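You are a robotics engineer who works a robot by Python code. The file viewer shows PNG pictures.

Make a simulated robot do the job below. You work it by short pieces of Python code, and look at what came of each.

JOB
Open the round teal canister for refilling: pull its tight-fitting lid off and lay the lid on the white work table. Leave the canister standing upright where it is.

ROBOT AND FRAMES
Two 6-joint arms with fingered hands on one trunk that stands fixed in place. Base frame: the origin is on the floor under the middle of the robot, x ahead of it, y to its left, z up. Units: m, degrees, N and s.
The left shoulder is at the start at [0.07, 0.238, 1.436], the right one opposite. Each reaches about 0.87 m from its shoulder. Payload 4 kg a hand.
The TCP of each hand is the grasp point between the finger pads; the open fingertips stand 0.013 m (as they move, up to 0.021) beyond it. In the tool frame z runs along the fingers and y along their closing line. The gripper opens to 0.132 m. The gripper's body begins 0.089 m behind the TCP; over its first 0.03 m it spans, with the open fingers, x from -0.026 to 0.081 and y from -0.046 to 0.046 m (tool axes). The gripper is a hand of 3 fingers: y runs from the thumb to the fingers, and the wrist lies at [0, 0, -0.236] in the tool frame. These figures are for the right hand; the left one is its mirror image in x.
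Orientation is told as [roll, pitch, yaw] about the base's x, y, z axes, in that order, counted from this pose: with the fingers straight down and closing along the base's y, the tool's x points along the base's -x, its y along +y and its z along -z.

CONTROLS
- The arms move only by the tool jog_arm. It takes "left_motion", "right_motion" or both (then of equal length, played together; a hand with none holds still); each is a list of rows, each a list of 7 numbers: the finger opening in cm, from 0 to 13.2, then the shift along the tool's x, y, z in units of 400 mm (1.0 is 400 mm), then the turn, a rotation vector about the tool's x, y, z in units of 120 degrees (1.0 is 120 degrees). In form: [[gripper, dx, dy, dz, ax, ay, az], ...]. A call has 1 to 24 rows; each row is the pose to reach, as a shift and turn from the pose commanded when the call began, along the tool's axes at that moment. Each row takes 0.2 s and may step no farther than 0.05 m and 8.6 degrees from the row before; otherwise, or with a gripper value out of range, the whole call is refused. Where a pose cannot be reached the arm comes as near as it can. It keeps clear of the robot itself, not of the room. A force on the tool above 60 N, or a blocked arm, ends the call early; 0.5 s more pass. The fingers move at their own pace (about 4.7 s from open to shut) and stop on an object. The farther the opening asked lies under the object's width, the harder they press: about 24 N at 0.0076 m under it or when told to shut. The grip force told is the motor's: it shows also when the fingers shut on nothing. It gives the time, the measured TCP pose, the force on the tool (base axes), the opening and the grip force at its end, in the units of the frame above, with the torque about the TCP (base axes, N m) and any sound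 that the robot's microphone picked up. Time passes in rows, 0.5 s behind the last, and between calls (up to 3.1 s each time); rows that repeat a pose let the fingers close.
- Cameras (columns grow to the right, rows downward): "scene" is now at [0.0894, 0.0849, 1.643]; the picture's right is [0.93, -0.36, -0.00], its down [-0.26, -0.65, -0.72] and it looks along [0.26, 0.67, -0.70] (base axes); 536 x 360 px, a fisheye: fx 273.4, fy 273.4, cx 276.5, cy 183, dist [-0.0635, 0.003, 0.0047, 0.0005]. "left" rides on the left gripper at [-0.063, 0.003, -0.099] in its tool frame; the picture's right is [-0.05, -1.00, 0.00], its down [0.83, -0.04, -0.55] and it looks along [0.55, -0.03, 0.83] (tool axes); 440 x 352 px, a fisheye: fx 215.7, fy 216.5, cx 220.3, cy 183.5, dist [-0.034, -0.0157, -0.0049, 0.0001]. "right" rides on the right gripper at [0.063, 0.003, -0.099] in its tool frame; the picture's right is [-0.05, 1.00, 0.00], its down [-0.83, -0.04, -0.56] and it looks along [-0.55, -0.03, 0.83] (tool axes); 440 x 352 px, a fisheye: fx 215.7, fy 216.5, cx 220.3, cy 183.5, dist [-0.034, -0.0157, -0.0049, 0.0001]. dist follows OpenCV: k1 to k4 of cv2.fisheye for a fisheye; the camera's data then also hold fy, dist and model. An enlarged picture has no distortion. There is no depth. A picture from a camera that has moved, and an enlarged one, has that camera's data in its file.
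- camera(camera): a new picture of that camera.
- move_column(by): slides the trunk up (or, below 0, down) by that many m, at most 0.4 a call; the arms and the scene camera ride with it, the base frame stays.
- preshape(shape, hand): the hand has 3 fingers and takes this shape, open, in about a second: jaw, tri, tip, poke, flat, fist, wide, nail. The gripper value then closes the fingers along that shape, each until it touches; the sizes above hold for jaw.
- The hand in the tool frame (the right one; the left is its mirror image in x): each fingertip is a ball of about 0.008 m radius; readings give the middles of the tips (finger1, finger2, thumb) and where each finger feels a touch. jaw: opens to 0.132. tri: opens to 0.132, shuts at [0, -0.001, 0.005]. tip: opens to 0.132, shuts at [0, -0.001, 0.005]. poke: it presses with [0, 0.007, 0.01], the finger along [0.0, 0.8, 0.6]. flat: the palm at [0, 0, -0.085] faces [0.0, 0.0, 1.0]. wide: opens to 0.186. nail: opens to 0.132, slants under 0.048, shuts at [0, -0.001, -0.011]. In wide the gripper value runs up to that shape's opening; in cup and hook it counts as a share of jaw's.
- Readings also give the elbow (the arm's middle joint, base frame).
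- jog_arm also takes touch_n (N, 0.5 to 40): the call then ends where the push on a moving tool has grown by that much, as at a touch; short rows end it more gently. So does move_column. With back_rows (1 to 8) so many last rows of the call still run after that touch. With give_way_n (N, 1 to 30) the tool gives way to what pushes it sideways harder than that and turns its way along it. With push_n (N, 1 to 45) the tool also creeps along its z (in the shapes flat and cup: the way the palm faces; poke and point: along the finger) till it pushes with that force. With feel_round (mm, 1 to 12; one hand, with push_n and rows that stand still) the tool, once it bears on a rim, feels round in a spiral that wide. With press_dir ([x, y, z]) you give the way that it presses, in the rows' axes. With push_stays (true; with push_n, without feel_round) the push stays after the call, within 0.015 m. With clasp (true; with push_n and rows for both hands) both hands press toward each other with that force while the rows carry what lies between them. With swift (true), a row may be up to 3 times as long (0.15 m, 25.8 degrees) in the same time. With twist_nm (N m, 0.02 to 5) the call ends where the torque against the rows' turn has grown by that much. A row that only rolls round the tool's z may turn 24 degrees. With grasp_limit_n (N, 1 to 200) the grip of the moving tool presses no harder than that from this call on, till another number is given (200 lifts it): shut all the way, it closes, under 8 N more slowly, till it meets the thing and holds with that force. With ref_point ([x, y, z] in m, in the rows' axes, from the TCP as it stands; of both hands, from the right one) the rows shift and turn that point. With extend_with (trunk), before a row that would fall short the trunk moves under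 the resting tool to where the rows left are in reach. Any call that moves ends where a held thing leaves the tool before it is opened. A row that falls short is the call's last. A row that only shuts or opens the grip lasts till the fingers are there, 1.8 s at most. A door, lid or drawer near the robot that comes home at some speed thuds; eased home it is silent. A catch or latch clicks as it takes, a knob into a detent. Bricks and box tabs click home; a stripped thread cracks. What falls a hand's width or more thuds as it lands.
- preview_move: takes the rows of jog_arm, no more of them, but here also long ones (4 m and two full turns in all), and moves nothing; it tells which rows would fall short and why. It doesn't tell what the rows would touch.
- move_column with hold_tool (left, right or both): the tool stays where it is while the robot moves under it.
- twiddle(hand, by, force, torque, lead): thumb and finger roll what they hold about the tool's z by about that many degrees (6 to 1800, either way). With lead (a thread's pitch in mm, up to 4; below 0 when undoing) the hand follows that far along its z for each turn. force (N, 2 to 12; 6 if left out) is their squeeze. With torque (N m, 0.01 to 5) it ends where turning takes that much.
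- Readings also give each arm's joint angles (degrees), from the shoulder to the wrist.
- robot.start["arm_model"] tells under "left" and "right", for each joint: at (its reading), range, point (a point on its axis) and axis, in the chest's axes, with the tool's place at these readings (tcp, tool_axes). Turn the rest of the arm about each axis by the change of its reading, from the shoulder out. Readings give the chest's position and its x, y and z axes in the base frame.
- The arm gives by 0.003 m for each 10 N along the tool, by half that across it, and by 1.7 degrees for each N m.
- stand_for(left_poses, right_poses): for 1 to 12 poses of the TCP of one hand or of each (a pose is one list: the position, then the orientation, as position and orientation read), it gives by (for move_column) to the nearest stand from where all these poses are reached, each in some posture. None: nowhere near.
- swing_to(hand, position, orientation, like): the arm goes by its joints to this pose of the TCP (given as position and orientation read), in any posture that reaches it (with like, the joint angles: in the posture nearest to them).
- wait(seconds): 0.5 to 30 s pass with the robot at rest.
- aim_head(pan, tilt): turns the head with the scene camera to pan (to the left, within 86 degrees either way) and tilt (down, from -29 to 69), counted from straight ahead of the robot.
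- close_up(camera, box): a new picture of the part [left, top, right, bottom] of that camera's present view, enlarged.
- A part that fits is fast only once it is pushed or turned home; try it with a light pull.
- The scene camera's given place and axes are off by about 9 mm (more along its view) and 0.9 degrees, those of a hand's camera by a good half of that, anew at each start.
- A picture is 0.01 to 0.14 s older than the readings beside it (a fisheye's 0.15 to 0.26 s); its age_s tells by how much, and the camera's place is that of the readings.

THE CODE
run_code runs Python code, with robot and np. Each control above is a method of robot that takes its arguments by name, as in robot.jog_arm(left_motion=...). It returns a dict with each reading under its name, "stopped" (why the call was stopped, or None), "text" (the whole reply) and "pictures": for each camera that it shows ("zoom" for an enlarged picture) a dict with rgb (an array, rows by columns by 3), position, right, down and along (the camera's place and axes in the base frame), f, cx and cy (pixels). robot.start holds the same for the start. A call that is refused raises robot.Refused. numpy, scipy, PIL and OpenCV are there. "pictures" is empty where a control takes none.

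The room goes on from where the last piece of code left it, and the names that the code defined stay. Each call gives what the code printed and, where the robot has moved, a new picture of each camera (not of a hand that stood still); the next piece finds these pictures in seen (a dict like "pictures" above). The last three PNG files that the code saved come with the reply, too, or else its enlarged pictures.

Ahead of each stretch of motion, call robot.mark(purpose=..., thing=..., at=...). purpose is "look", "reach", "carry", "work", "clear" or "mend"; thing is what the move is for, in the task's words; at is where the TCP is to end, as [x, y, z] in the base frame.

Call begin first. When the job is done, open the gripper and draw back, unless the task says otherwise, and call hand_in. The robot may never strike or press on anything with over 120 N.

Request:
begin()

```text
The code runs in /workdir/runs/start0.
clock: 0.0
left_position: [0.657, 0.2382, 1.1584]
left_orientation: [0.0, 0.1, 0.0]
left_wrist_force: [-0.5, 0.2, 0.3]
left_moment: [0.01, -0.03, -0.02]
left_grip_width: 0.1318
left_grip_force: 0.0
left_shape: jaw
left_fingertips: [[-0.0114, 0.0731, 0.0045], [0.0117, 0.0741, 0.0049], [0.0005, -0.0749, 0.0038]]
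left_joint angles: [57.0, 0.0, 0.0, 59.1, 0.0, -115.9, 90.0]
left_elbow: [0.3541, 0.2368, 1.2856]
right_position: [0.6562, -0.2382, 1.1601]
right_orientation: [0.0, 0.1, -0.1]
right_wrist_force: [0.7, 0.1, -0.5]
right_moment: [0.01, -0.03, -0.01]
right_grip_width: 0.132
right_grip_force: 0.0
right_shape: jaw
right_fingertips: [[0.0122, 0.0729, 0.0056], [-0.0127, 0.0742, 0.0049], [-0.0001, -0.0746, 0.0035]]
right_joint angles: [57.1, 0.0, 0.0, 59.1, 0.0, -116.0, -90.0]
right_elbow: [0.3559, -0.2375, 1.2879]
trunk travel left (down, up): [-0.882, 0.058]
chest position: [0.0061, -0.0006, 1.4369]
chest axes: [[1.0, 0.0, -0.0039], [0.0, 1.0, 0.0], [0.0039, 0.0, 1.0]]
head pan, tilt: [68.7, 44.2]
at 0 s; pictures: scene, right, left
```

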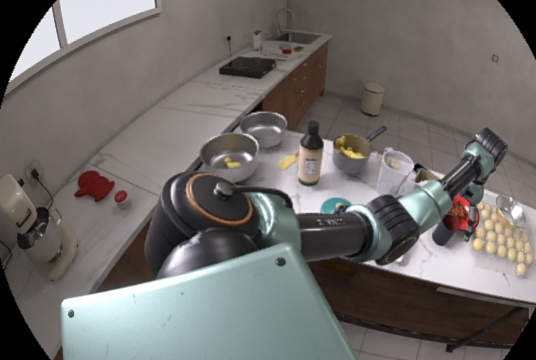

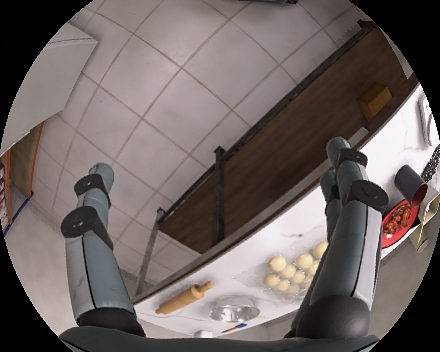

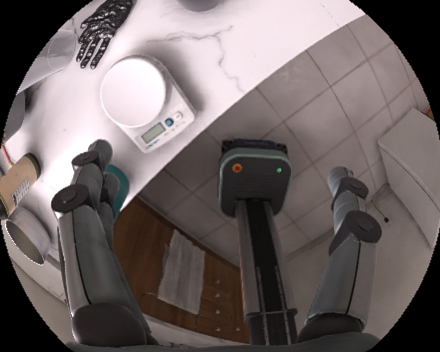

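```python
from PIL import Image
import cv2, json
st=robot.start
print(st.keys())
print(st['arm_model'])
for k,p in st['pictures'].items():
    print(k,{a:(b if a!='rgb' else b.shape) for a,b in p.items()})
z=robot.close_up(camera='scene',box=[270,110,536,290])
Image.fromarray(z['pictures']['zoom']['rgb']).save('a.png')
z=robot.close_up(camera='left',box=[0,80,220,280])
Image.fromarray(z['pictures']['zoom']['rgb']).save('b.png')
Image.fromarray(st['pictures']['scene']['rgb']).resize((1608,1080),Image.LANCZOS).save('c.png')
```

```text
dict_keys(['stopped', 'text', 'clock', 'left_position', 'left_orientation', 'left_wrist_force', 'left_moment', 'left_grip_width', 'left_grip_force', 'left_shape', 'left_fingertips', 'left_joint angles', 'left_elbow', 'right_position', 'right_orientation', 'right_wrist_force', 'right_moment', 'right_grip_width', 'right_grip_force', 'right_shape', 'right_fingertips', 'right_joint angles', 'right_elbow', 'trunk travel left (down, up)', 'chest position', 'chest axes', 'head pan, tilt', 'pictures', 'arm_model'])
{'left': {'at': [56.95, 0.01, 0.0, 59.07, 0.0, -115.87, 90.01], 'range': [[-66.0, 170.0], [-23.0, 147.0], [0.0, 0.0], [2.0, 144.0], [-164.0, 164.0], [-115.0, 115.0], [-172.0, 172.0]], 'point': [[0.0645, 0.1678, 0.0007], [0.0645, 0.2376, 0.0007], [0.1453, 0.2376, -0.0514], [0.35, 0.2377, -0.1479], [0.4538, 0.2377, -0.1301], [0.6462, 0.2377, -0.0353], [0.6466, 0.2377, -0.0903]], 'axis': [[0.0, -1.0, 0.0], [0.5421, 0.0, 0.8403], [0.0, 0.0, 0.0], [0.0001, -1.0, -0.0001], [-0.8969, -0.0001, -0.4422], [0.0001, -1.0, 0.0], [-0.0066, 0.0, 1.0]], 'slides': [False, False, False, False, False, False, False], 'tcp': [0.6478, 0.2377, -0.2716], 'tool_axes': [[-1.0, -0.0002, -0.0066], [-0.0002, 1.0, 0.0], [0.0066, 0.0, -1.0]]}, 'right': {'at': [57.06,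 0.0, 0.0, 59.07, -0.01, -115.97, -90.01], 'range': [[-66.0, 170.0], [-23.0, 147.0], [0.0, 0.0], [2.0, 144.0], [-164.0, 164.0], [-115.0, 115.0], [-172.0, 172.0]], 'point': [[0.0645, -0.1679, 0.0007], [0.0645, -0.2377, 0.0007], [0.1454, -0.2377, -0.0513], [0.3503, -0.2377, -0.1474], [0.454, -0.2377, -0.1294], [0.6463, -0.2377, -0.0342], [0.6466, -0.2377, -0.0892]], 'axis': [[0.0, -1.0, 0.0], [-0.5406, 0.0, -0.8413], [0.0, 0.0, 0.0], [0.0, -1.0, -0.0001], [0.8961, 0.0, 0.4438], [-0.0001, -1.0, 0.0002], [0.0066, -0.0002, -1.0]], 'slides': [False, False, False, False, False, False, False], 'tcp': [0.6478, -0.2377, -0.2706], 'tool_axes': [[-1.0, 0.0, -0.0066], [0.0, 1.0, -0.0002], [0.0066, -0.0002, -1.0]]}}
scene {'position': array([0.0894, 0.0849, 1.643 ]), 'right': array([ 0.9316, -0.3635, -0.0036]), 'down': array([-0.2564, -0.65  , -0.7154]), 'along': array([ 0.2577,  0.6673, -0.6987]), 'f': 273.4, 'cx': 276.5, 'cy': 183.0, 'fy': 273.4, 'dist': array([-0.0635,  0.003 ,  0.0047,  0.0005]), 'model': 'fisheye', 'age_s': 0.182, 'rgb': (360, 536, 3)}
right {'position': array([ 0.5954, -0.233 ,  1.259 ]), 'right': array([ 5.250e-02,  9.987e-01, -6.000e-04]), 'down': array([ 0.8317, -0.0434,  0.5536]), 'along': array([ 0.5528, -0.0295, -0.8328]), 'f': 215.7, 'cx': 220.3, 'cy': 183.5, 'fy': 216.5, 'dist': array([-0.034 , -0.0157, -0.0049,  0.0001]), 'model': 'fisheye', 'age_s': 0.199, 'rgb': (352, 440, 3)}
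left {'position': array([0.7185, 0.2411, 1.2571]), 'right': array([ 5.220e-02, -9.986e-01,  6.000e-04]), 'down': array([-0.8295, -0.043 ,  0.5569]), 'along': array([-0.5561, -0.0296, -0.8305]), 'f': 215.7, 'cx': 220.3, 'cy': 183.5, 'fy': 216.5, 'dist': array([-0.034 , -0.0157, -0.0049,  0.0001]), 'model': 'fisheye', 'age_s': 0.223, 'rgb': (352, 440, 3)}
at 0 s; pictures: a.png, b.png, c.png
```

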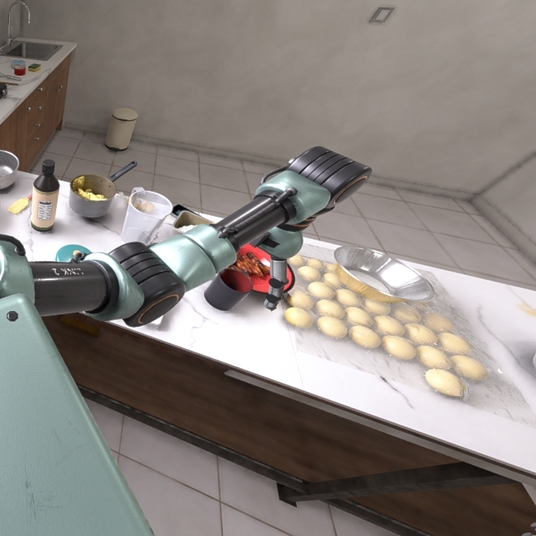

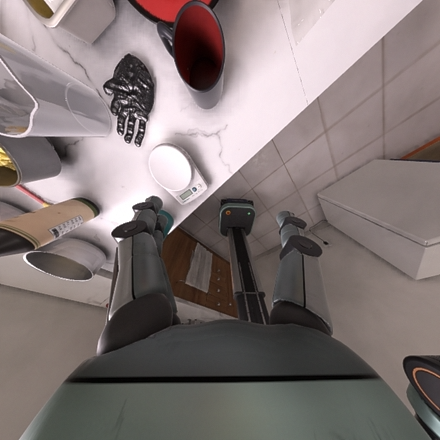

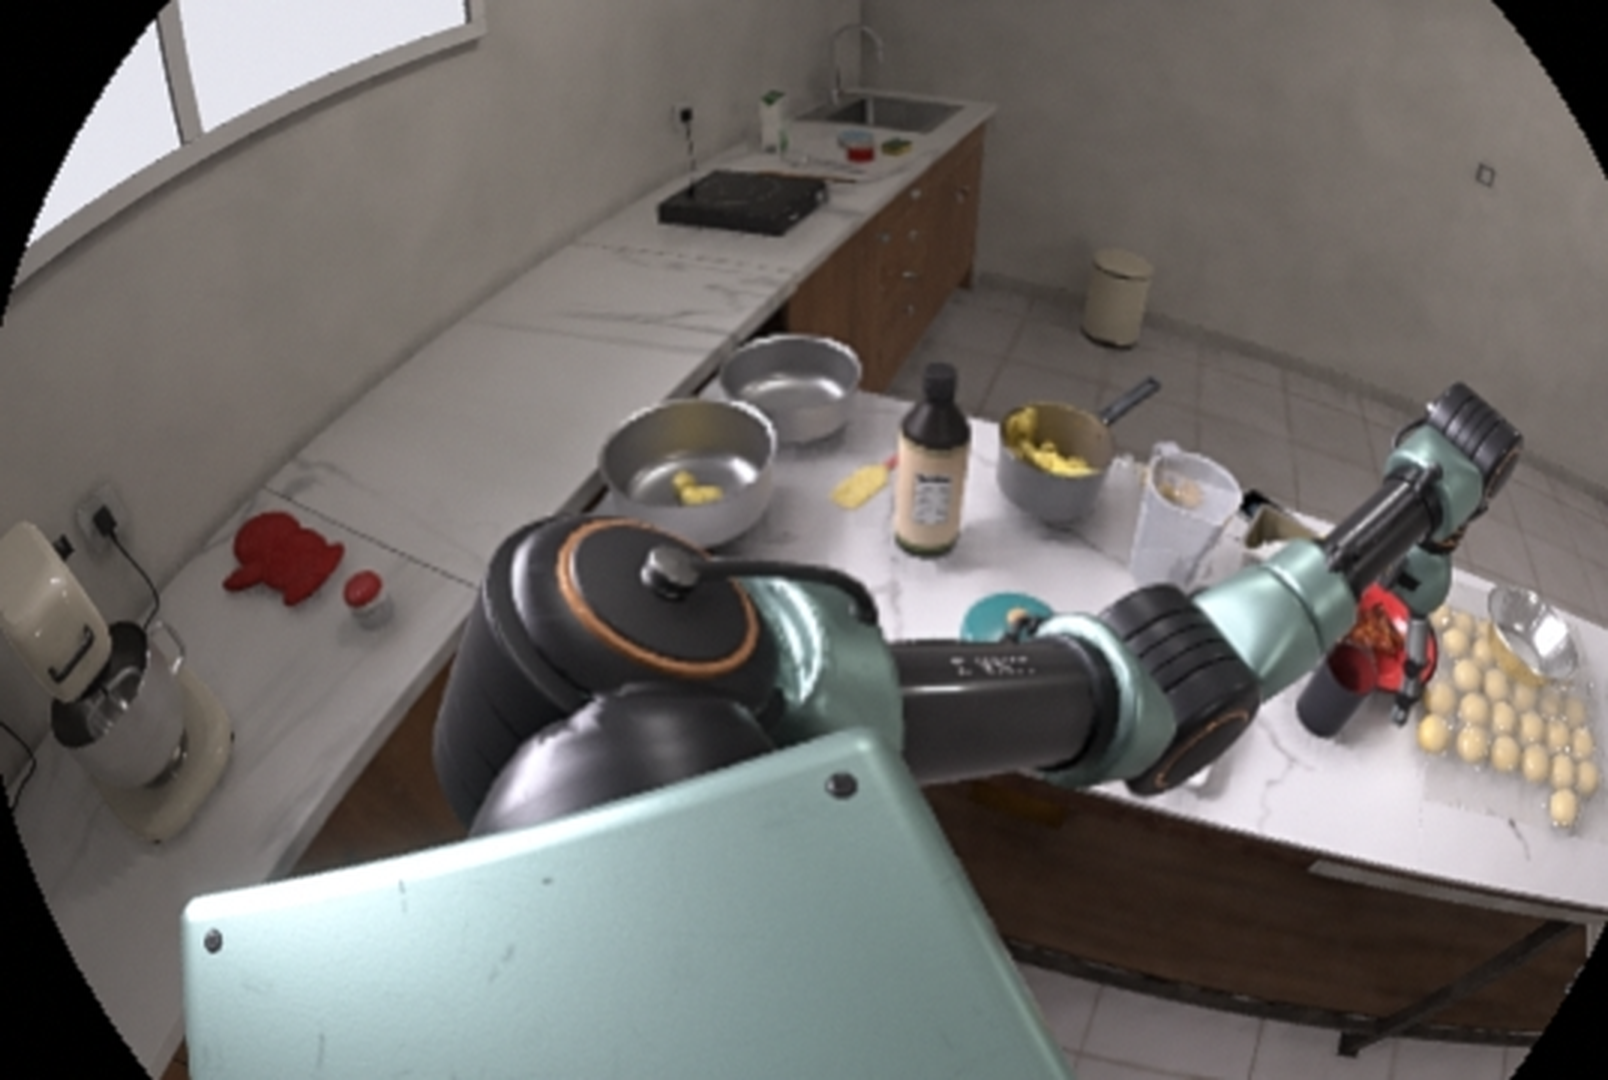

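```python
def ray(p,u,v):
    fx=p['f']; fy=p.get('fy',fx) or fx
    x=(u-p['cx'])/fx; y=(v-p['cy'])/fy
    if p.get('model')=='fisheye':
        k=p['dist']; td=np.hypot(x,y); th=td
        for i in range(30):
            th=td/(1+k[0]*th**2+k[1]*th**4+k[2]*th**6+k[3]*th**8)
        s=np.sin(th)/max(td,1e-9)
        d=np.array([x*s,y*s,np.cos(th)])
    else:
        d=np.array([x,y,1.]); d/=np.linalg.norm(d)
    return np.array(p['position']), d[0]*np.array(p['right'])+d[1]*np.array(p['down'])+d[2]*np.array(p['along'])
def proj(p,P):
    q=np.array(P)-np.array(p['position'])
    c=np.array([q@p['right'],q@p['down'],q@p['along']])
    fx=p['f']; fy=p.get('fy',fx) or fx
    if p.get('model')=='fisheye':
        k=p['dist']; r=np.hypot(c[0],c[1]); th=np.arctan2(r,c[2])
        td=th*(1+k[0]*th**2+k[1]*th**4+k[2]*th**6+k[3]*th**8)
        return np.array([p['cx']+fx*td*c[0]/r,p['cy']+fy*td*c[1]/r])
    return np.array([p['cx']+fx*c[0]/c[2],p['cy']+fy*c[1]/c[2]])
def onz(p,u,v,z):
    o,d=ray(p,u,v); return o+d*(z-o[2])/d[2]
def tri(*rays):
    A=np.zeros((3,3));b=np.zeros(3)
    for o,d in rays:
        M=np.eye(3)-np.outer(d,d);A+=M;b+=M@o
    P=np.linalg.solve(A,b)
    return P,[round(float(np.linalg.norm(np.cross(P-o,d))),4) for o,d in rays]
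def zoom(cam,box,name,scale=2):
    z=robot.close_up(camera=cam,box=box)['pictures']['zoom']
    im=Image.fromarray(z['rgb']); im=im.resize((im.width*scale,im.height*scale),Image.LANCZOS); im.save(name)
    return z
np.set_printoptions(precision=4,suppress=True)
zs=zoom('scene',[305,175,375,245],'a.png')
zl=zoom('left',[70,130,170,230],'b.png')
zs2=zoom('scene',[370,170,490,290],'c.png')
for z in (zs,zl,zs2): print({a:(b if a!='rgb' else b.shape) for a,b in z.items()})
```

```text
{'position': array([0.0894, 0.0849, 1.643 ]), 'right': array([ 0.9316, -0.3635, -0.0036]), 'down': array([-0.2564, -0.65  , -0.7154]), 'along': array([ 0.2577,  0.6673, -0.6987]), 'f': 1885.7, 'cx': -197.6, 'cy': 66.1, 'age_s': 0.182, 'rgb': (536, 536, 3)}
{'position': array([0.7185, 0.2411, 1.2571]), 'right': array([ 0.0522, -0.9986,  0.0006]), 'down': array([-0.8295, -0.043 ,  0.5569]), 'along': array([-0.5561, -0.0296, -0.8305]), 'f': 671.1, 'cx': 599.3, 'cy': 234.5, 'age_s': 0.223, 'rgb': (440, 440, 3)}
{'position': array([0.0894, 0.0849, 1.643 ]), 'right': array([ 0.9316, -0.3635, -0.0036]), 'down': array([-0.2564, -0.65  , -0.7154]), 'along': array([ 0.2577,  0.6673, -0.6987]), 'f': 661.9, 'cx': -237.9, 'cy': 95.3, 'age_s': 0.182, 'rgb': (536, 536, 3)}
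at 0 s; pictures: a.png, b.png, c.png
```

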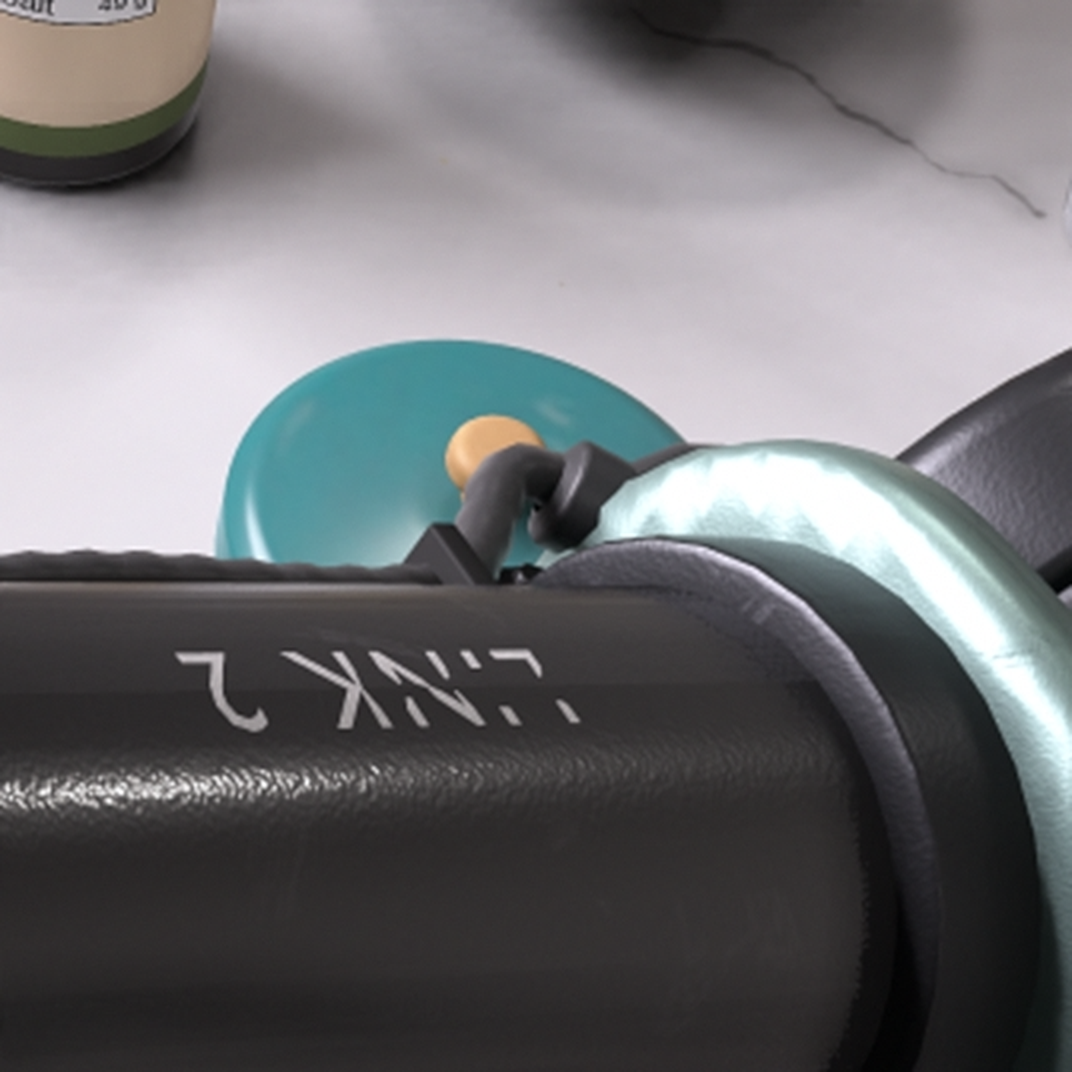

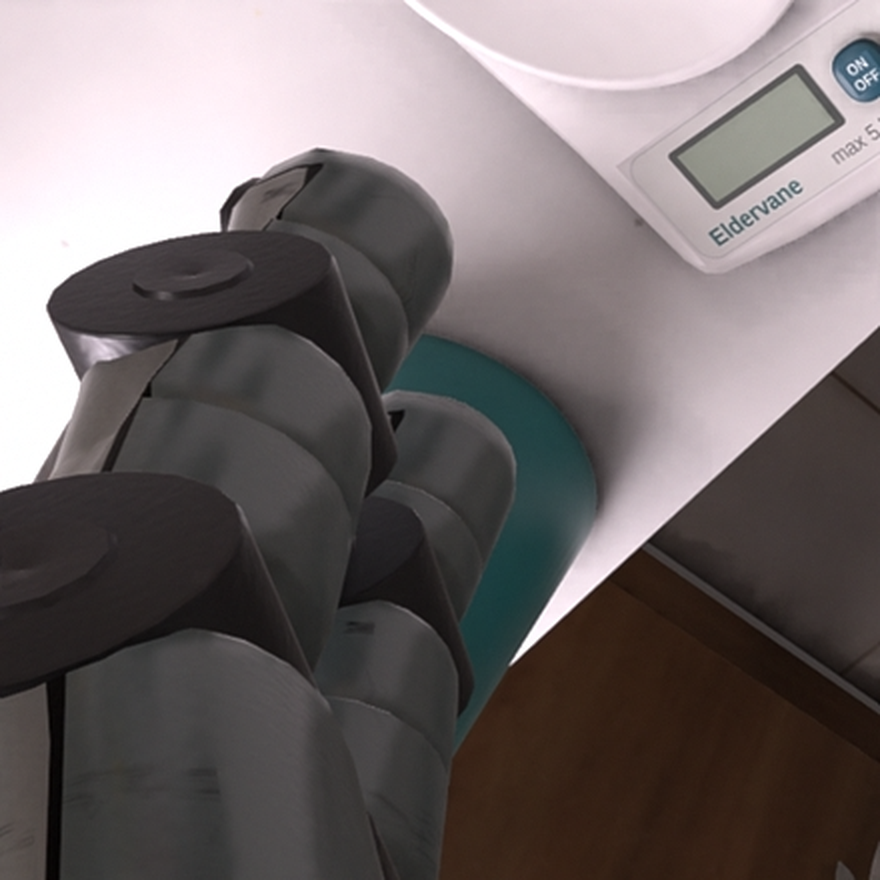

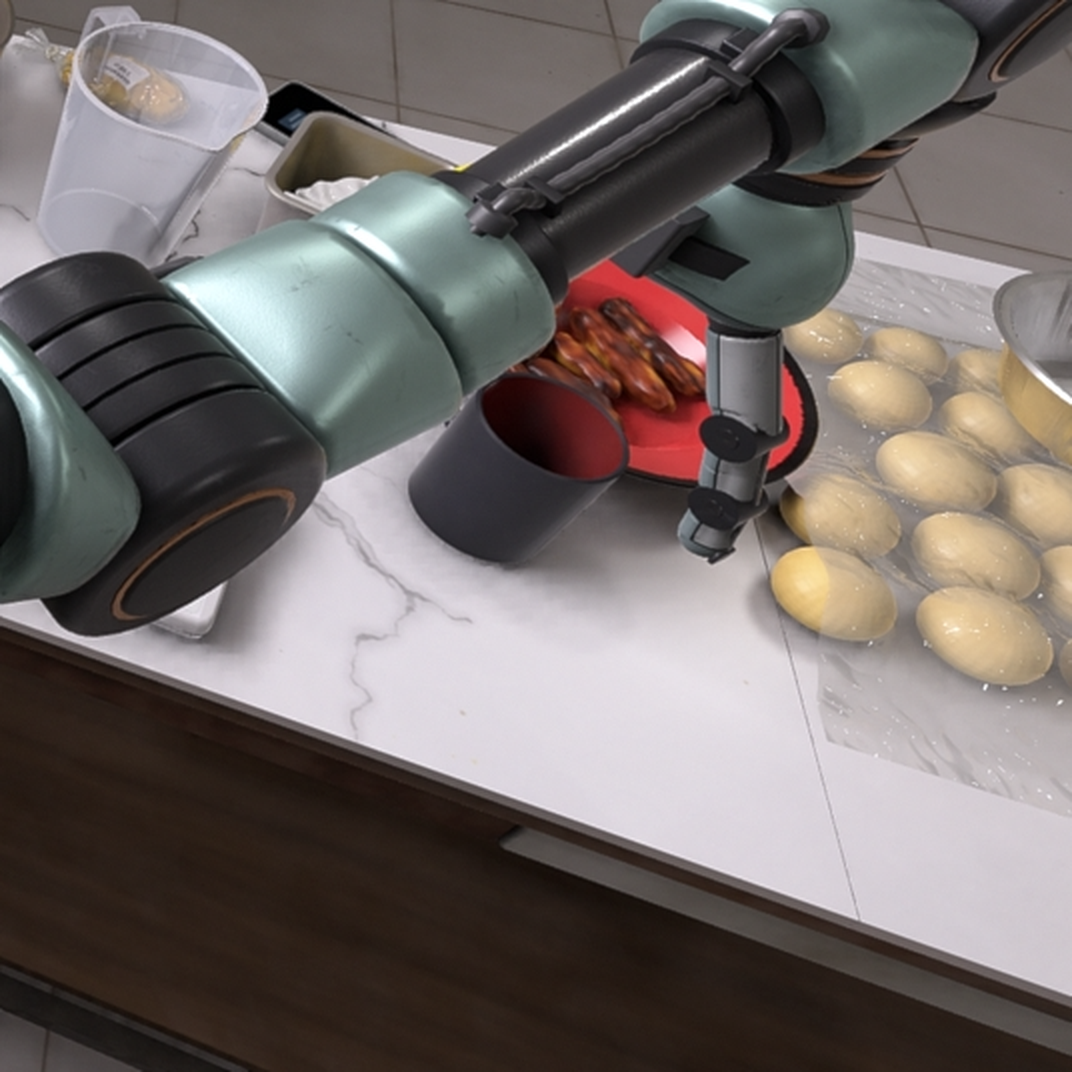

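```python
zl2=zoom('left',[150,0,290,120],'a.png')
zl3=zoom('left',[20,20,200,180],'b.png')
zr=zoom('right',[330,100,440,260],'c.png')
```

```text
at 0 s; pictures: a.png, b.png, c.png
```

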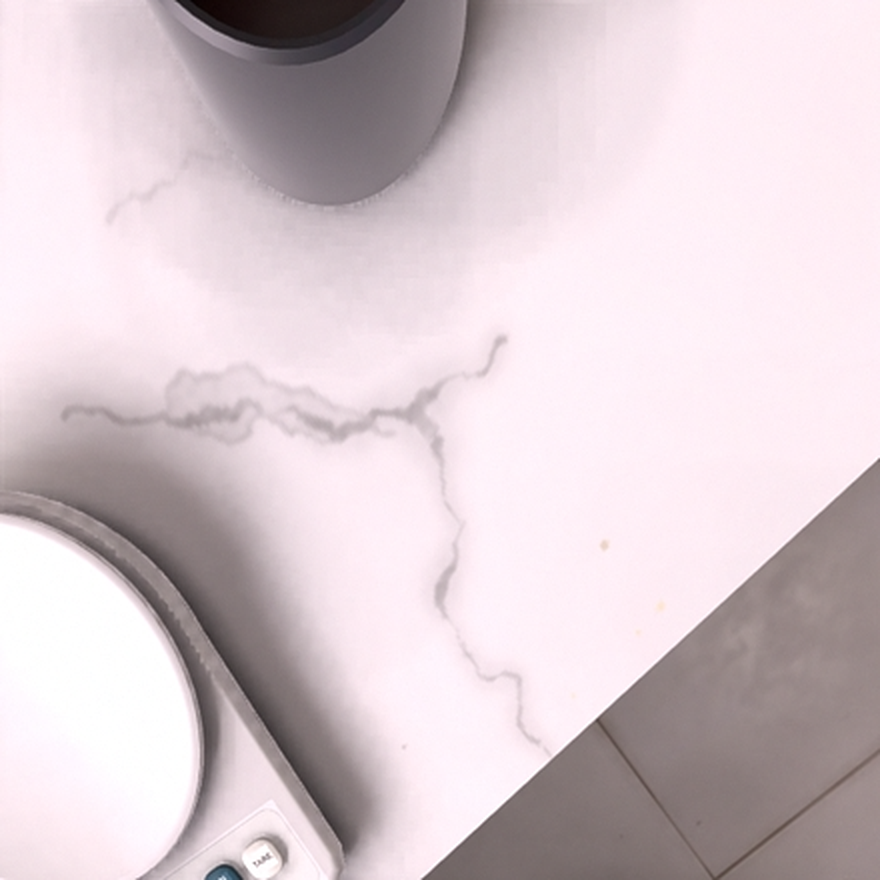

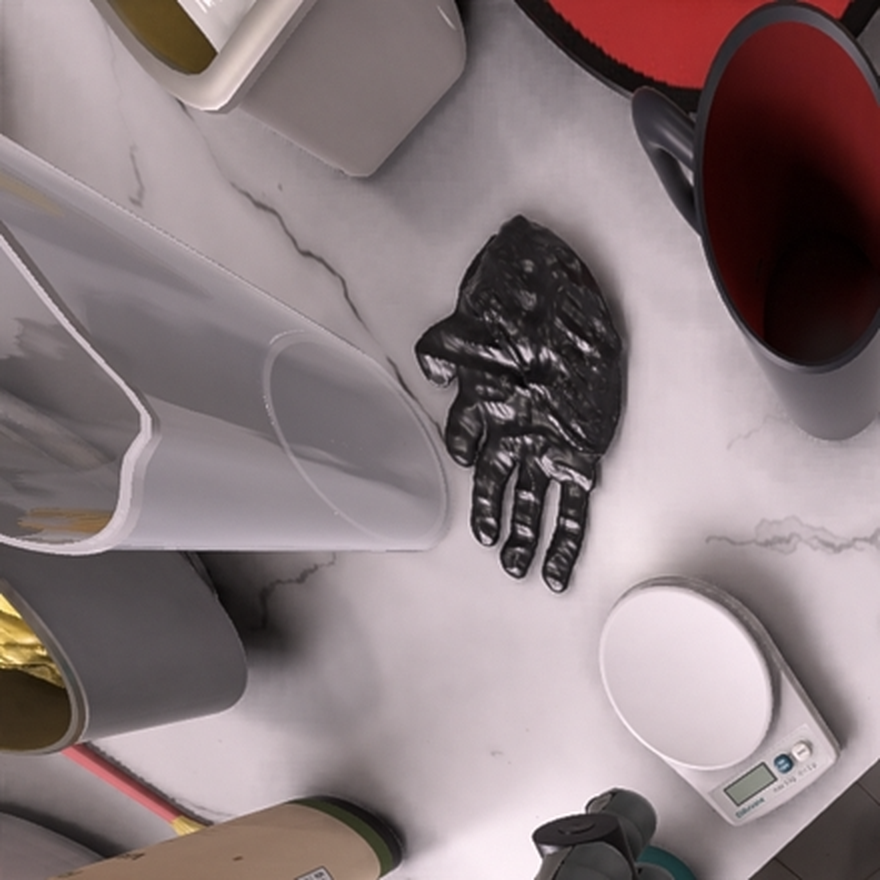

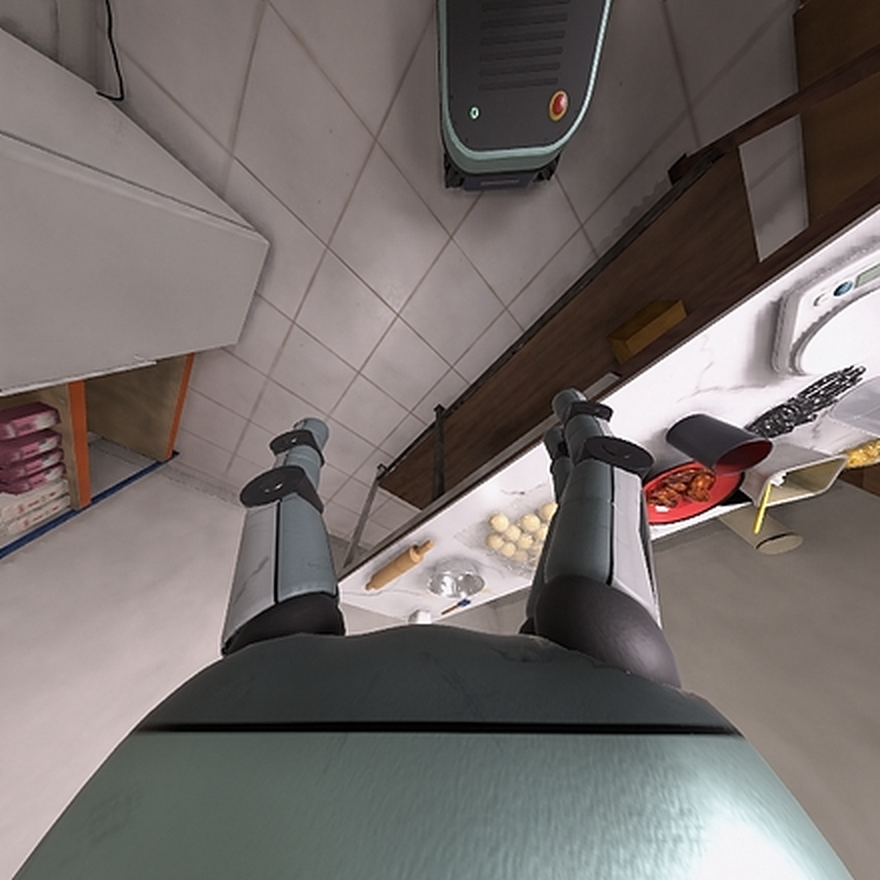

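```python
pairs=[((412,597),(415,412)),((470,621),(502,339)),((463,712),(604,545)),((357,740),(552,754)),((476,762),(661,607))]
for a,b in pairs:
    print(tri(ray(zs2,a[0]/2,a[1]/2),ray(zl2,b[0]/2,b[1]/2)))
print('vein end',tri(ray(zs,1043/2,215/2),ray(zl3,333/2,561/2)))
S=st['pictures']['scene'];L=st['pictures']['left']
for zt in (0.82,0.85,0.88):
    print(zt,[onz(zl,u/2,v/2,zt) for u,v in [(430,335),(500,358),(560,410),(590,470),(596,510)]])
for z in (0.95,1.0,1.05,1.1):
    print(z,onz(zs,493/2,455/2,z))
```

```text
(array([0.7561, 0.2609, 0.8824]), [0.0095, 0.0095])
(array([0.7739, 0.2345, 0.8867]), [0.0102, 0.0102])
(array([0.7222, 0.1938, 0.8879]), [0.01, 0.01])
(array([0.6537, 0.2036, 0.8845]), [0.0103, 0.0103])
(array([0.7049, 0.1701, 0.8882]), [0.0096, 0.0096])
vein end (array([0.7257, 0.6238, 0.894 ]), [0.0007, 0.0007])
0.82 [array([0.4704, 0.5106, 0.82  ]), array([0.4619, 0.4872, 0.82  ]), array([0.4402, 0.4698, 0.82  ]), array([0.413 , 0.4639, 0.82  ]), array([0.3936, 0.4653, 0.82  ])]
0.85 [array([0.4874, 0.4921, 0.85  ]), array([0.4796, 0.4703, 0.85  ]), array([0.4593, 0.4541, 0.85  ]), array([0.434 , 0.4486, 0.85  ]), array([0.4159, 0.4499, 0.85  ])]
0.88 [array([0.5044, 0.4736, 0.88  ]), array([0.4972, 0.4534, 0.88  ]), array([0.4784, 0.4384, 0.88  ]), array([0.4549, 0.4333, 0.88  ]), array([0.4382, 0.4345, 0.88  ])]
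0.95 [0.504  0.5641 0.95  ]
1.0 [0.4741 0.5295 1.    ]
1.05 [0.4442 0.4949 1.05  ]
1.1 [0.4143 0.4604 1.1   ]
at 0 s; pictures: none, as the robot has not moved
```

```python
from scipy.spatial.transform import Rotation as Rot
R0=np.array([[-1,0,0],[0,1,0],[0,0,-1.]])
def rpy2R(o): return Rot.from_euler('xyz',o,degrees=True).as_matrix()@R0
def R2rpy(R): return Rot.from_matrix(R@R0.T).as_euler('xyz',degrees=True)
def Rzy(z,y):
    z=np.array(z,float);z/=np.linalg.norm(z);y=np.array(y,float);y-=z*(y@z);y/=np.linalg.norm(y)
    return np.column_stack([np.cross(y,z),y,z])
def pose(P,R): return [float(a) for a in list(P)+list(R2rpy(R))]
def sf(**k):
    try:
        r=robot.stand_for(**k); return r['text']
    except robot.Refused as e: return 'REF '+str(e)
print('left top',sf(left_poses=[[0.45,0.49,1.04,0,0,0]]))
print('right top',sf(right_poses=[[0.45,0.49,1.04,0,0,0]]))
for az in (45,60,75,90):
    a=np.radians(az); z=[np.cos(a),np.sin(a),0]
    for s in (1,-1):
        R=Rzy(z,[-s*np.sin(a),s*np.cos(a),0])
        print(az,s,sf(right_poses=[pose([0.45,0.49,0.96],R)]))
for y in (0.35,0.3,0.25,0.2,0.15):
    R=Rzy([0,1,-0.05],[1,0,0]); print(y,sf(right_poses=[pose([0.6,y,0.96],R)]))
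```

```text
left top by: 0.0
right top by: None
code5:20: UserWarning: Gimbal lock detected. Setting third angle to zero since it is not possible to uniquely determine all angles.
  print(az,s,sf(right_poses=[pose([0.45,0.49,0.96],R)]))
45 1 by: None
45 -1 by: None
60 1 by: None
60 -1 by: None
75 1 by: None
75 -1 by: None
90 1 by: None
90 -1 by: None
0.35 by: None
0.3 by: None
0.25 by: None
0.2 by: None
0.15 by: -0.5
at 0 s; pictures: scene
```

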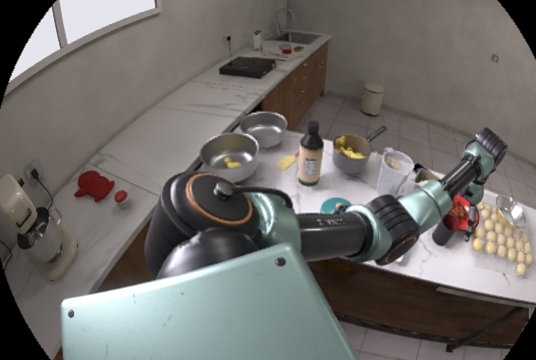

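```python
def projN(p,P):
    q=P-np.array(p['position'])
    c=np.stack([q@p['right'],q@p['down'],q@p['along']],-1)
    fx=p['f']; fy=p.get('fy',fx) or fx
    if p.get('model')=='fisheye':
        k=p['dist']; r=np.hypot(c[...,0],c[...,1])+1e-12; th=np.arctan2(r,c[...,2])
        td=th*(1+k[0]*th**2+k[1]*th**4+k[2]*th**6+k[3]*th**8)
        td=np.where(th>1.45,10,td)
        return np.stack([p['cx']+fx*td*c[...,0]/r,p['cy']+fy*td*c[...,1]/r],-1)
    return np.stack([p['cx']+fx*c[...,0]/c[...,2],p['cy']+fy*c[...,1]/c[...,2]],-1)
def topview(p,z,x0=0.15,x1=1.1,y0=-0.05,y1=0.95,res=0.001):
    xs=np.arange(x1,x0,-res);ys=np.arange(y1,y0,-res)
    X,Y=np.meshgrid(xs,ys,indexing='ij')
    uv=projN(p,np.stack([X,Y,np.full_like(X,z)],-1)).astype(np.float32)
    im=cv2.remap(p['rgb'],uv[...,0],uv[...,1],cv2.INTER_CUBIC).copy()
    for x in np.arange(np.ceil(x0*10)/10,x1,0.1):
        r=int(round((x1-x)/res)); cv2.line(im,(0,r),(im.shape[1],r),(0,160,255),1); cv2.putText(im,'x%.1f'%x,(2,r-2),0,0.45,(255,0,0),1)
    for y in np.arange(np.ceil(y0*10)/10,y1,0.1):
        c=int(round((y1-y)/res)); cv2.line(im,(c,0),(c,im.shape[0]),(0,160,255),1); cv2.putText(im,'y%.1f'%y,(c+2,12),0,0.45,(255,0,0),1)
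    return im
Image.fromarray(topview(S,0.885)).save('a.png');Image.fromarray(topview(L,0.885)).save('b.png')
AM=st['arm_model']
def fk(hand,q,chest):
    m=AM[hand];R=np.eye(3);t=np.zeros(3);pts=[]
    for i in range(7):
        a=np.array(m['axis'][i]);p=np.array(m['point'][i])
        pts.append(R@p+t+chest)
        if np.linalg.norm(a)<.5: continue
        Ri=Rot.from_rotvec(a/np.linalg.norm(a)*np.radians(q[i]-m['at'][i])).as_matrix()
        t=R@(p-Ri@p)+t;R=R@Ri
    return R@np.array(m['tcp'])+t+chest, R@np.array(m['tool_axes']).T, np.array(pts)
from scipy.optimize import least_squares
def ik(hand,P,Rg,chest,q0=None):
    m=AM[hand];idx=[0,1,3,4,5,6];rg=np.array(m['range'])[idx]
    q0=np.array(m['at'] if q0 is None else q0,float)
    def full(x):
        q=np.zeros(7);q[idx]=x;return q
    def f(x):
        p,R,_=fk(hand,full(x),chest)
        return np.r_[p-P,0.3*Rot.from_matrix(R@Rg.T).as_rotvec()]
    r=least_squares(f,np.clip(q0[idx],rg[:,0]+.01,rg[:,1]-.01),bounds=(rg[:,0],rg[:,1]))
    return full(r.x),np.linalg.norm(r.fun)
ch=np.array(st['chest position'])
print(fk('left',st['left_joint angles'],ch)[:2])
for yaw in (0,20,40):
  for z in (1.15,1.1,1.04,0.92):
    q,e=ik('left',np.array([0.45,0.49,z]),rpy2R([0,0,yaw]),ch);print(yaw,z,q.round(0),round(e,4),fk('left',q,ch)[2][3])
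```

```text
(array([0.6541, 0.237 , 1.166 ]), array([[-1.    ,  0.0001,  0.0075],
       [ 0.0001,  1.    , -0.0001],
       [-0.0075, -0.0001, -1.    ]]))
0 1.15 [  17.   57.    0.   99.   60. -112.   98.] 0.0 [0.1516 0.5062 1.2809]
0 1.1 [  13.   54.    0.   97.   55. -107.   96.] 0.0 [0.1423 0.496  1.2606]
0 1.04 [  10.   49.    0.   92.   49. -101.   92.] 0.0 [0.1362 0.4772 1.2336]
0 0.92 [  9.  37.   0.  77.  36. -88.  82.] 0.0 [0.1407 0.4292 1.1891]
20 1.15 [  17.   57.    0.   99.   60. -112.  118.] 0.0 [0.1516 0.5062 1.2809]
20 1.1 [  13.   54.    0.   97.   55. -107.  116.] 0.0 [0.1423 0.496  1.2606]
20 1.04 [  10.   49.    0.   92.   49. -101.  112.] 0.0 [0.1362 0.4772 1.2336]
20 0.92 [  9.  37.   0.  77.  36. -88. 102.] 0.0 [0.1407 0.4292 1.1891]
40 1.15 [  17.   57.    0.   99.   60. -112.  138.] 0.0 [0.1516 0.5062 1.2809]
40 1.1 [  13.   54.    0.   97.   55. -107.  136.] 0.0 [0.1423 0.496  1.2606]
40 1.04 [  10.   49.    0.   92.   49. -101.  132.] 0.0 [0.1362 0.4772 1.2336]
40 0.92 [  9.  37.   0.  77.  36. -88. 122.] 0.0 [0.1407 0.4292 1.1891]
at 0 s; pictures: a.png, b.png
```

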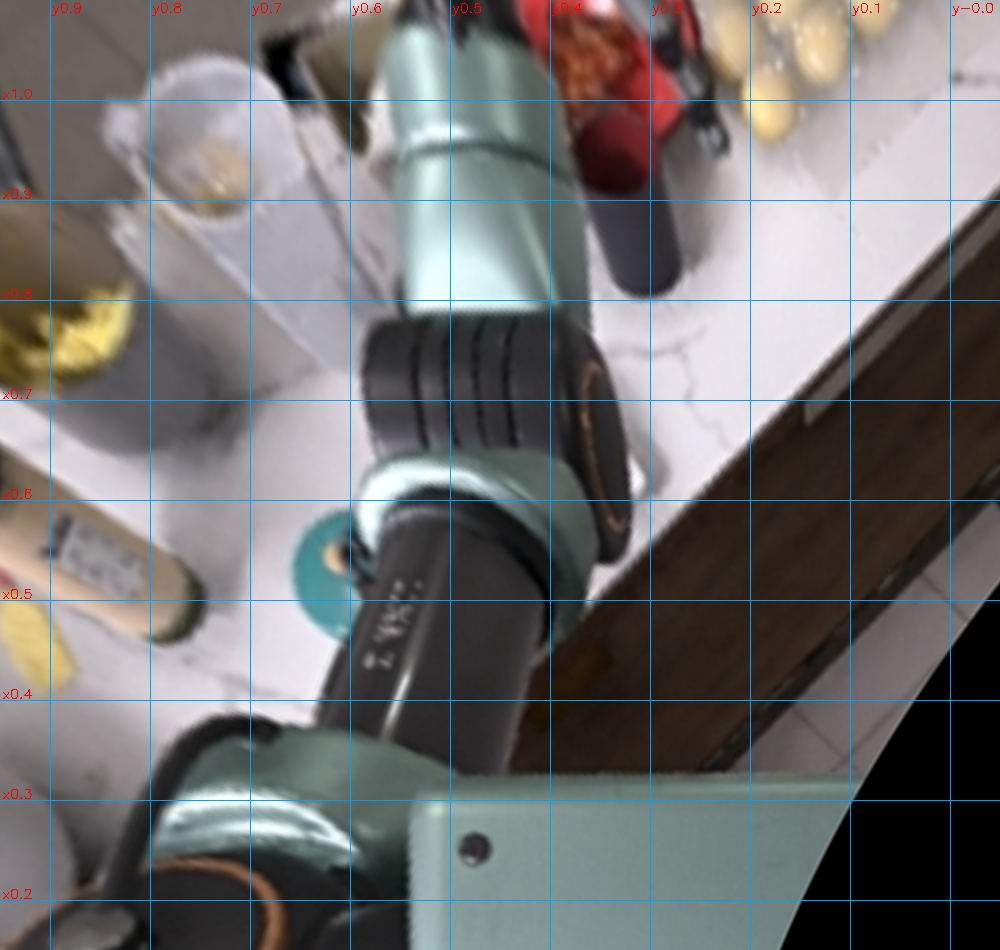

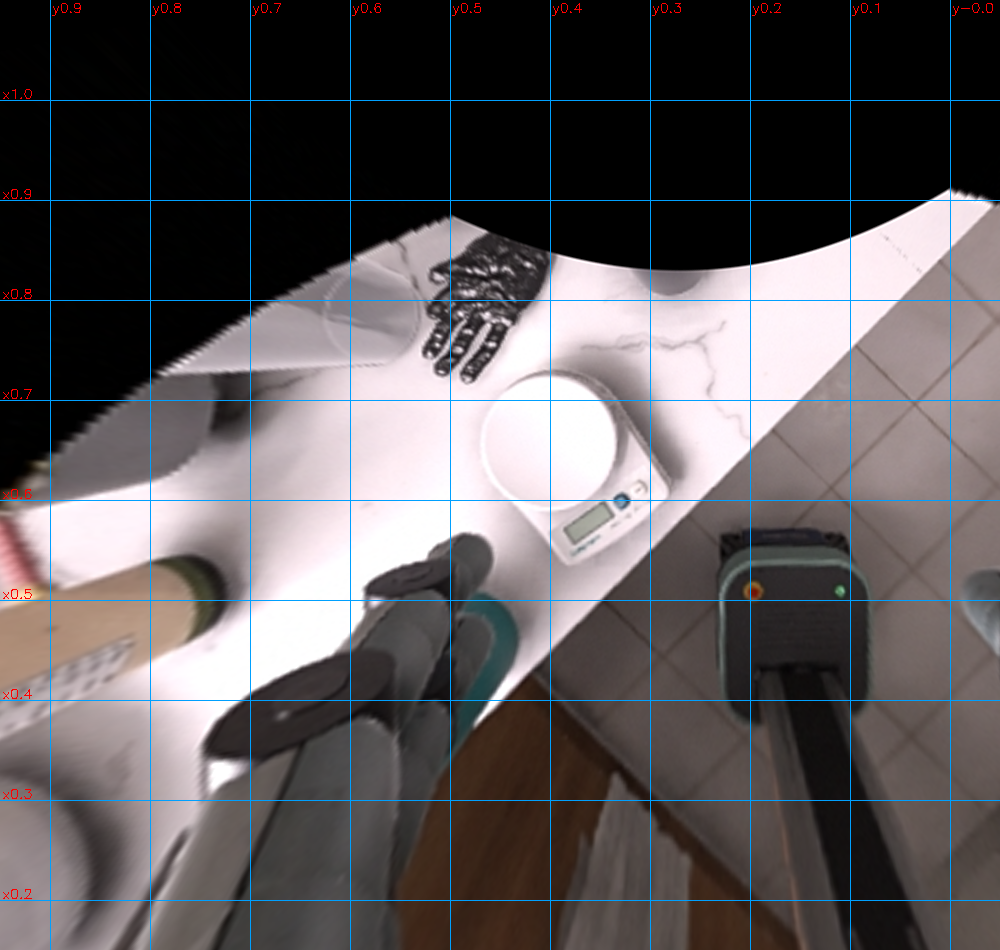

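```python
last=dict(st)
def cur(h='left'): return np.array(last[h+'_position']),rpy2R(last[h+'_orientation'])
def ease(n):
    t=np.arange(1,n+1)/n; return (1-np.cos(np.pi*t))/2
def rows_for(poses,grips,h='left',start=None):
    P0,Ra=cur(h) if start is None else start
    out=[]
    for (P,R),g in zip(poses,grips):
        d=Ra.T@(np.array(P)-P0)/0.4; a=np.degrees(Rot.from_matrix(Ra.T@R).as_rotvec())/120
        out.append([float(g)]+[float(v) for v in d]+[float(v) for v in a])
    return out
def line(P,R,n,h='left',via=None,start=None):
    P0,Ra=cur(h) if start is None else start
    P=np.array(P,float); rv=Rot.from_matrix(Ra.T@R).as_rotvec(); out=[]
    for s in ease(n):
        if via is None: p=P0+s*(P-P0)
        else:
            c=[P0]+[np.array(v,float) for v in via]+[P]
            while len(c)>1: c=[a+(b-a)*s for a,b in zip(c[:-1],c[1:])]
            p=c[0]
        out.append((p,Ra@Rot.from_rotvec(rv*s).as_matrix()))
    return out
def show(r,h='left'):
    last.update(r)
    print('\n'.join(l for l in r['text'].split('\n') if not l.startswith('right' if h=='left' else ('left' if h=='right' else '#')) and not l.startswith('chest axes') and not l.startswith('head')))
RD=rpy2R([0,0,0])
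T=[0.465,0.475,1.135]
rows=rows_for(line(T,RD,12),[6.0]*12)
print(robot.preview_move(left_motion=rows)['text'])
robot.mark(purpose='reach',thing='knob of the teal canister lid',at=T)
r=robot.jog_arm(left_motion=rows);show(r)
```

```text
left hand would fall short: row 1, 2, 3, 4, 5, 6, 7, 8, 9, 10, 11, 12 (row 1: joint 5 at its end (1 is at the shoulder); short by 0.003 m and 0.0 degrees; another posture of the arm reaches the last pose; with extend_with the robot looks for a place from which the rows are in reach)
left fingertips at the last pose, as now bent (base frame): [[0.475, 0.549, 1.131], [0.451, 0.549, 1.131], [0.463, 0.4, 1.132]]
clock: 1.1
left_position: [0.654, 0.2419, 1.1568]
left_orientation: [0.0, 0.1, 0.0]
left_wrist_force: [-0.3, 0.3, -0.3]
left_moment: [-0.01, 0.01, 0.0]
left_grip_width: 0.0859
left_grip_force: 0.0
left_shape: jaw
left_fingertips: [[-0.0116, 0.0451, 0.0053], [0.012, 0.0445, 0.0046], [-0.0002, -0.0534, 0.005]]
left_joint angles: [56.5, 0.4, 0.0, 59.6, 0.3, -116.1, 89.8]
left_elbow: [0.3535, 0.241, 1.2852]
left hand out of reach, approached as far as the arm can: row 2 (row 2: joint 5 at its end (1 is at the shoulder); short by 0.018 m and 0.0 degrees)
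left joints allow a turn about the tool's z of: [260.0, -80.0]
trunk travel left (down, up): [-0.882, 0.058]
chest position: [0.0062, -0.0007, 1.4369]
at 1 s; pictures: scene, left
```

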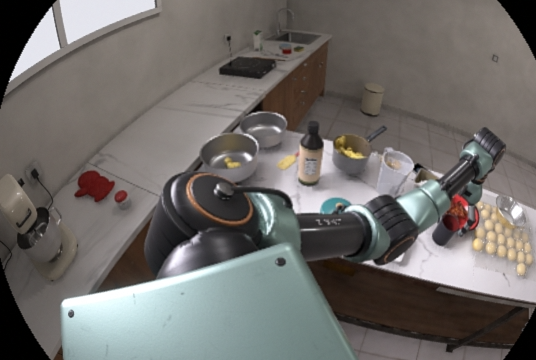

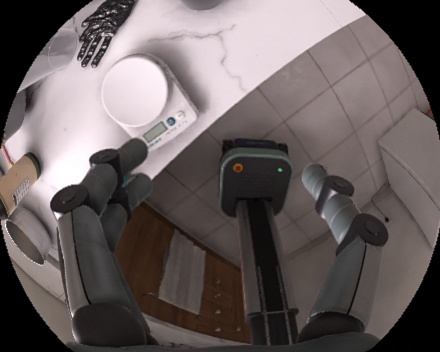

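```python
def check(poses,h='left'):
    q=np.array(last[h+'_joint angles']);c=np.array(last['chest position'])
    off=fk(h,q,c)[0]-cur(h)[0]
    for P,R in poses:
        q,e=ik(h,P+off,R,c,q);print(P.round(3),R2rpy(R).round(0),q.round(0),round(e,4))
T=[0.465,0.475,1.125]
base=line(T,RD,12)
for lean in (8,12):
    poses=[]
    for i,(p,R) in enumerate(base):
        s=np.sin(np.pi*(i+1)/12)
        poses.append((p,Rot.from_euler('y',-lean*s,degrees=True).as_matrix()@R))
    check(poses)
    rows=rows_for(poses,[6.0]*12)
    print(robot.preview_move(left_motion=rows)['text'])
```

```text
[0.651 0.246 1.156] [ 0. -2.  0.] [  55.    1.    0.   62.    1. -115.   90.] 0.006
[0.641 0.258 1.155] [ 0. -4.  0.] [  51.    2.    0.   68.    2. -115.   89.] 0.0108
[0.626 0.276 1.152] [ 0. -6.  0.] [  47.    5.    0.   74.    4. -115.   89.] 0.0173
[0.607 0.3   1.149] [ 0. -7.  0.] [  42.   10.    0.   82.    9. -115.   89.] 0.0235
[0.584 0.328 1.145] [ 0. -8.  0.] [  36.   16.    0.   89.   17. -115.   90.] 0.0264
[0.56  0.358 1.141] [ 0. -8.  0.] [  31.   25.    0.   96.   27. -115.   93.] 0.0232
[0.535 0.389 1.137] [ 0. -8.  0.] [  27.   32.    0.  100.   35. -115.   96.] 0.0147
[0.512 0.417 1.133] [ 0. -7.  0.] [  24.   39.    0.  101.   42. -115.   98.] 0.0044
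[0.493 0.441 1.13 ] [ 0. -6.  0.] [  21.   44.    0.  101.   47. -114.   98.] 0.0
[0.478 0.459 1.127] [ 0. -4.  0.] [  19.   49.    0.  101.   52. -112.   99.] 0.0
[0.468 0.471 1.126] [ 0. -2.  0.] [  18.   51.    0.   99.   54. -112.   98.] 0.0
[0.465 0.475 1.125] [0. 0. 0.] [  19.   50.    0.   98.   53. -114.   97.] 0.0
left hand would fall short: row 2, 3, 4, 5, 6, 7, 8, 9, 10, 11, 12 (row 2: joint 5 at its end (1 is at the shoulder); short by 0.014 m and 2.0 degrees; another posture of the arm reaches the last pose; with extend_with the robot looks for a place from which the rows are in reach)
left fingertips at the last pose, as now bent (base frame): [[0.478, 0.511, 1.12], [0.454, 0.511, 1.12], [0.466, 0.431, 1.121]]
[0.651 0.246 1.156] [ 0. -3.  0.] [  54.    1.    0.   64.    1. -115.   90.] 0.0051
[0.641 0.258 1.155] [ 0. -6.  0.] [  49.    2.    0.   72.    2. -115.   89.] 0.0078
[0.626 0.276 1.152] [ 0. -8.  0.] [  45.    5.    0.   80.    5. -115.   89.] 0.0114
[0.607 0.3   1.149] [  0. -10.   0.] [  39.   10.    0.   87.   10. -115.   90.] 0.0142
[0.584 0.328 1.145] [  0. -12.   0.] [  34.   17.    0.   94.   18. -115.   92.] 0.0139
[0.56  0.358 1.141] [  0. -12.   0.] [  29.   25.    0.   99.   27. -115.   95.] 0.0087
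[0.535 0.389 1.137] [  0. -12.   0.] [  26.   32.    0.  102.   34. -115.   97.] 0.0
[0.512 0.417 1.133] [  0. -10.   0.] [  22.   40.    0.  104.   43. -112.   99.] 0.0
[0.493 0.441 1.13 ] [ 0. -8.  0.] [  18.   47.    0.  104.   50. -109.  101.] 0.0
[0.478 0.459 1.127] [ 0. -6.  0.] [  16.   52.    0.  102.   54. -108.  100.] 0.0
[0.468 0.471 1.126] [ 0. -3.  0.] [  17.   52.    0.  100.   55. -110.   99.] 0.0
[0.465 0.475 1.125] [0. 0. 0.] [  19.   50.    0.   98.   53. -114.   97.] 0.0
left hand would fall short: row 3, 4, 5, 6, 7, 8, 9, 10, 11, 12 (row 3: joint 5 at its end (1 is at the shoulder); short by 0.026 m and 2.0 degrees; another posture of the arm reaches the last pose; with extend_with the robot looks for a place from which the rows are in reach)
left fingertips at the last pose, as now bent (base frame): [[0.478, 0.511, 1.12], [0.454, 0.511, 1.12], [0.466, 0.431, 1.121]]
at 2 s; pictures: scene, left
```

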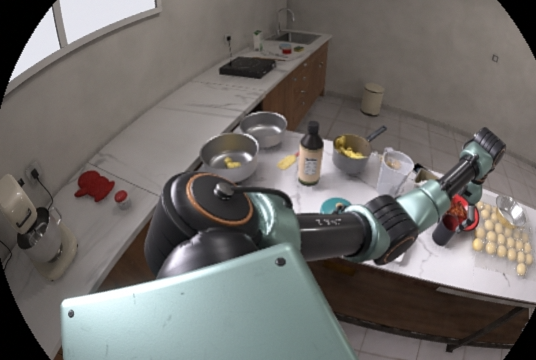

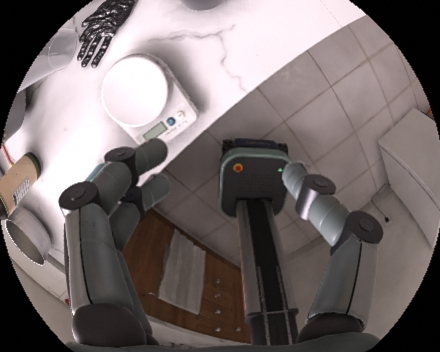

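```python
T=[0.465,0.478,1.12]
poses=line(T,RD,12,via=[[0.645,0.43,1.125]])
check(poses)
rows=rows_for(poses,[6.0]*12)
pv=robot.preview_move(left_motion=rows)['text'];print(pv)
if 'would fall short' not in pv:
    robot.mark(purpose='reach',thing='knob of the teal canister lid',at=T)
    r=robot.jog_arm(left_motion=rows);show(r)
```

```text
[0.654 0.248 1.156] [0. 0. 0.] [  57.    1.    0.   57.    1. -115.   89.] 0.0044
[0.652 0.266 1.153] [0. 0. 0.] [  57.    3.    0.   58.    2. -115.   88.] 0.0038
[0.648 0.294 1.148] [0. 0. 0.] [  56.    6.    0.   59.    4. -115.   86.] 0.0035
[0.639 0.327 1.143] [0. 0. 0.] [  54.   10.    0.   61.    7. -115.   84.] 0.0044
[0.624 0.362 1.137] [0. 0. 0.] [  51.   15.    0.   63.   10. -115.   83.] 0.0074
[0.602 0.395 1.132] [0. 0. 0.] [  47.   20.    0.   67.   15. -115.   82.] 0.0126
[0.575 0.423 1.127] [0. 0. 0.] [  41.   26.    0.   74.   22. -115.   82.] 0.0182
[0.544 0.445 1.124] [0. 0. 0.] [  34.   33.    0.   82.   32. -115.   86.] 0.0194
[0.514 0.461 1.122] [0. 0. 0.] [  27.   40.    0.   89.   41. -115.   90.] 0.0141
[0.488 0.471 1.121] [0. 0. 0.] [  23.   45.    0.   94.   47. -115.   93.] 0.0057
[0.471 0.476 1.12 ] [0. 0. 0.] [  20.   49.    0.   96.   50. -115.   95.] 0.0
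[0.465 0.478 1.12 ] [0. 0. 0.] [  19.   50.    0.   97.   53. -113.   96.] 0.0
left hand would fall short: row 6, 7, 8, 9, 10, 11, 12 (row 6: joint 5 at its end (1 is at the shoulder); short by 0.02 m and 0.0 degrees; another posture of the arm reaches the last pose; with extend_with the robot looks for a place from which the rows are in reach)
left fingertips at the last pose, as now bent (base frame): [[0.478, 0.514, 1.115], [0.454, 0.514, 1.115], [0.466, 0.434, 1.116]]
at 2 s; pictures: scene
```

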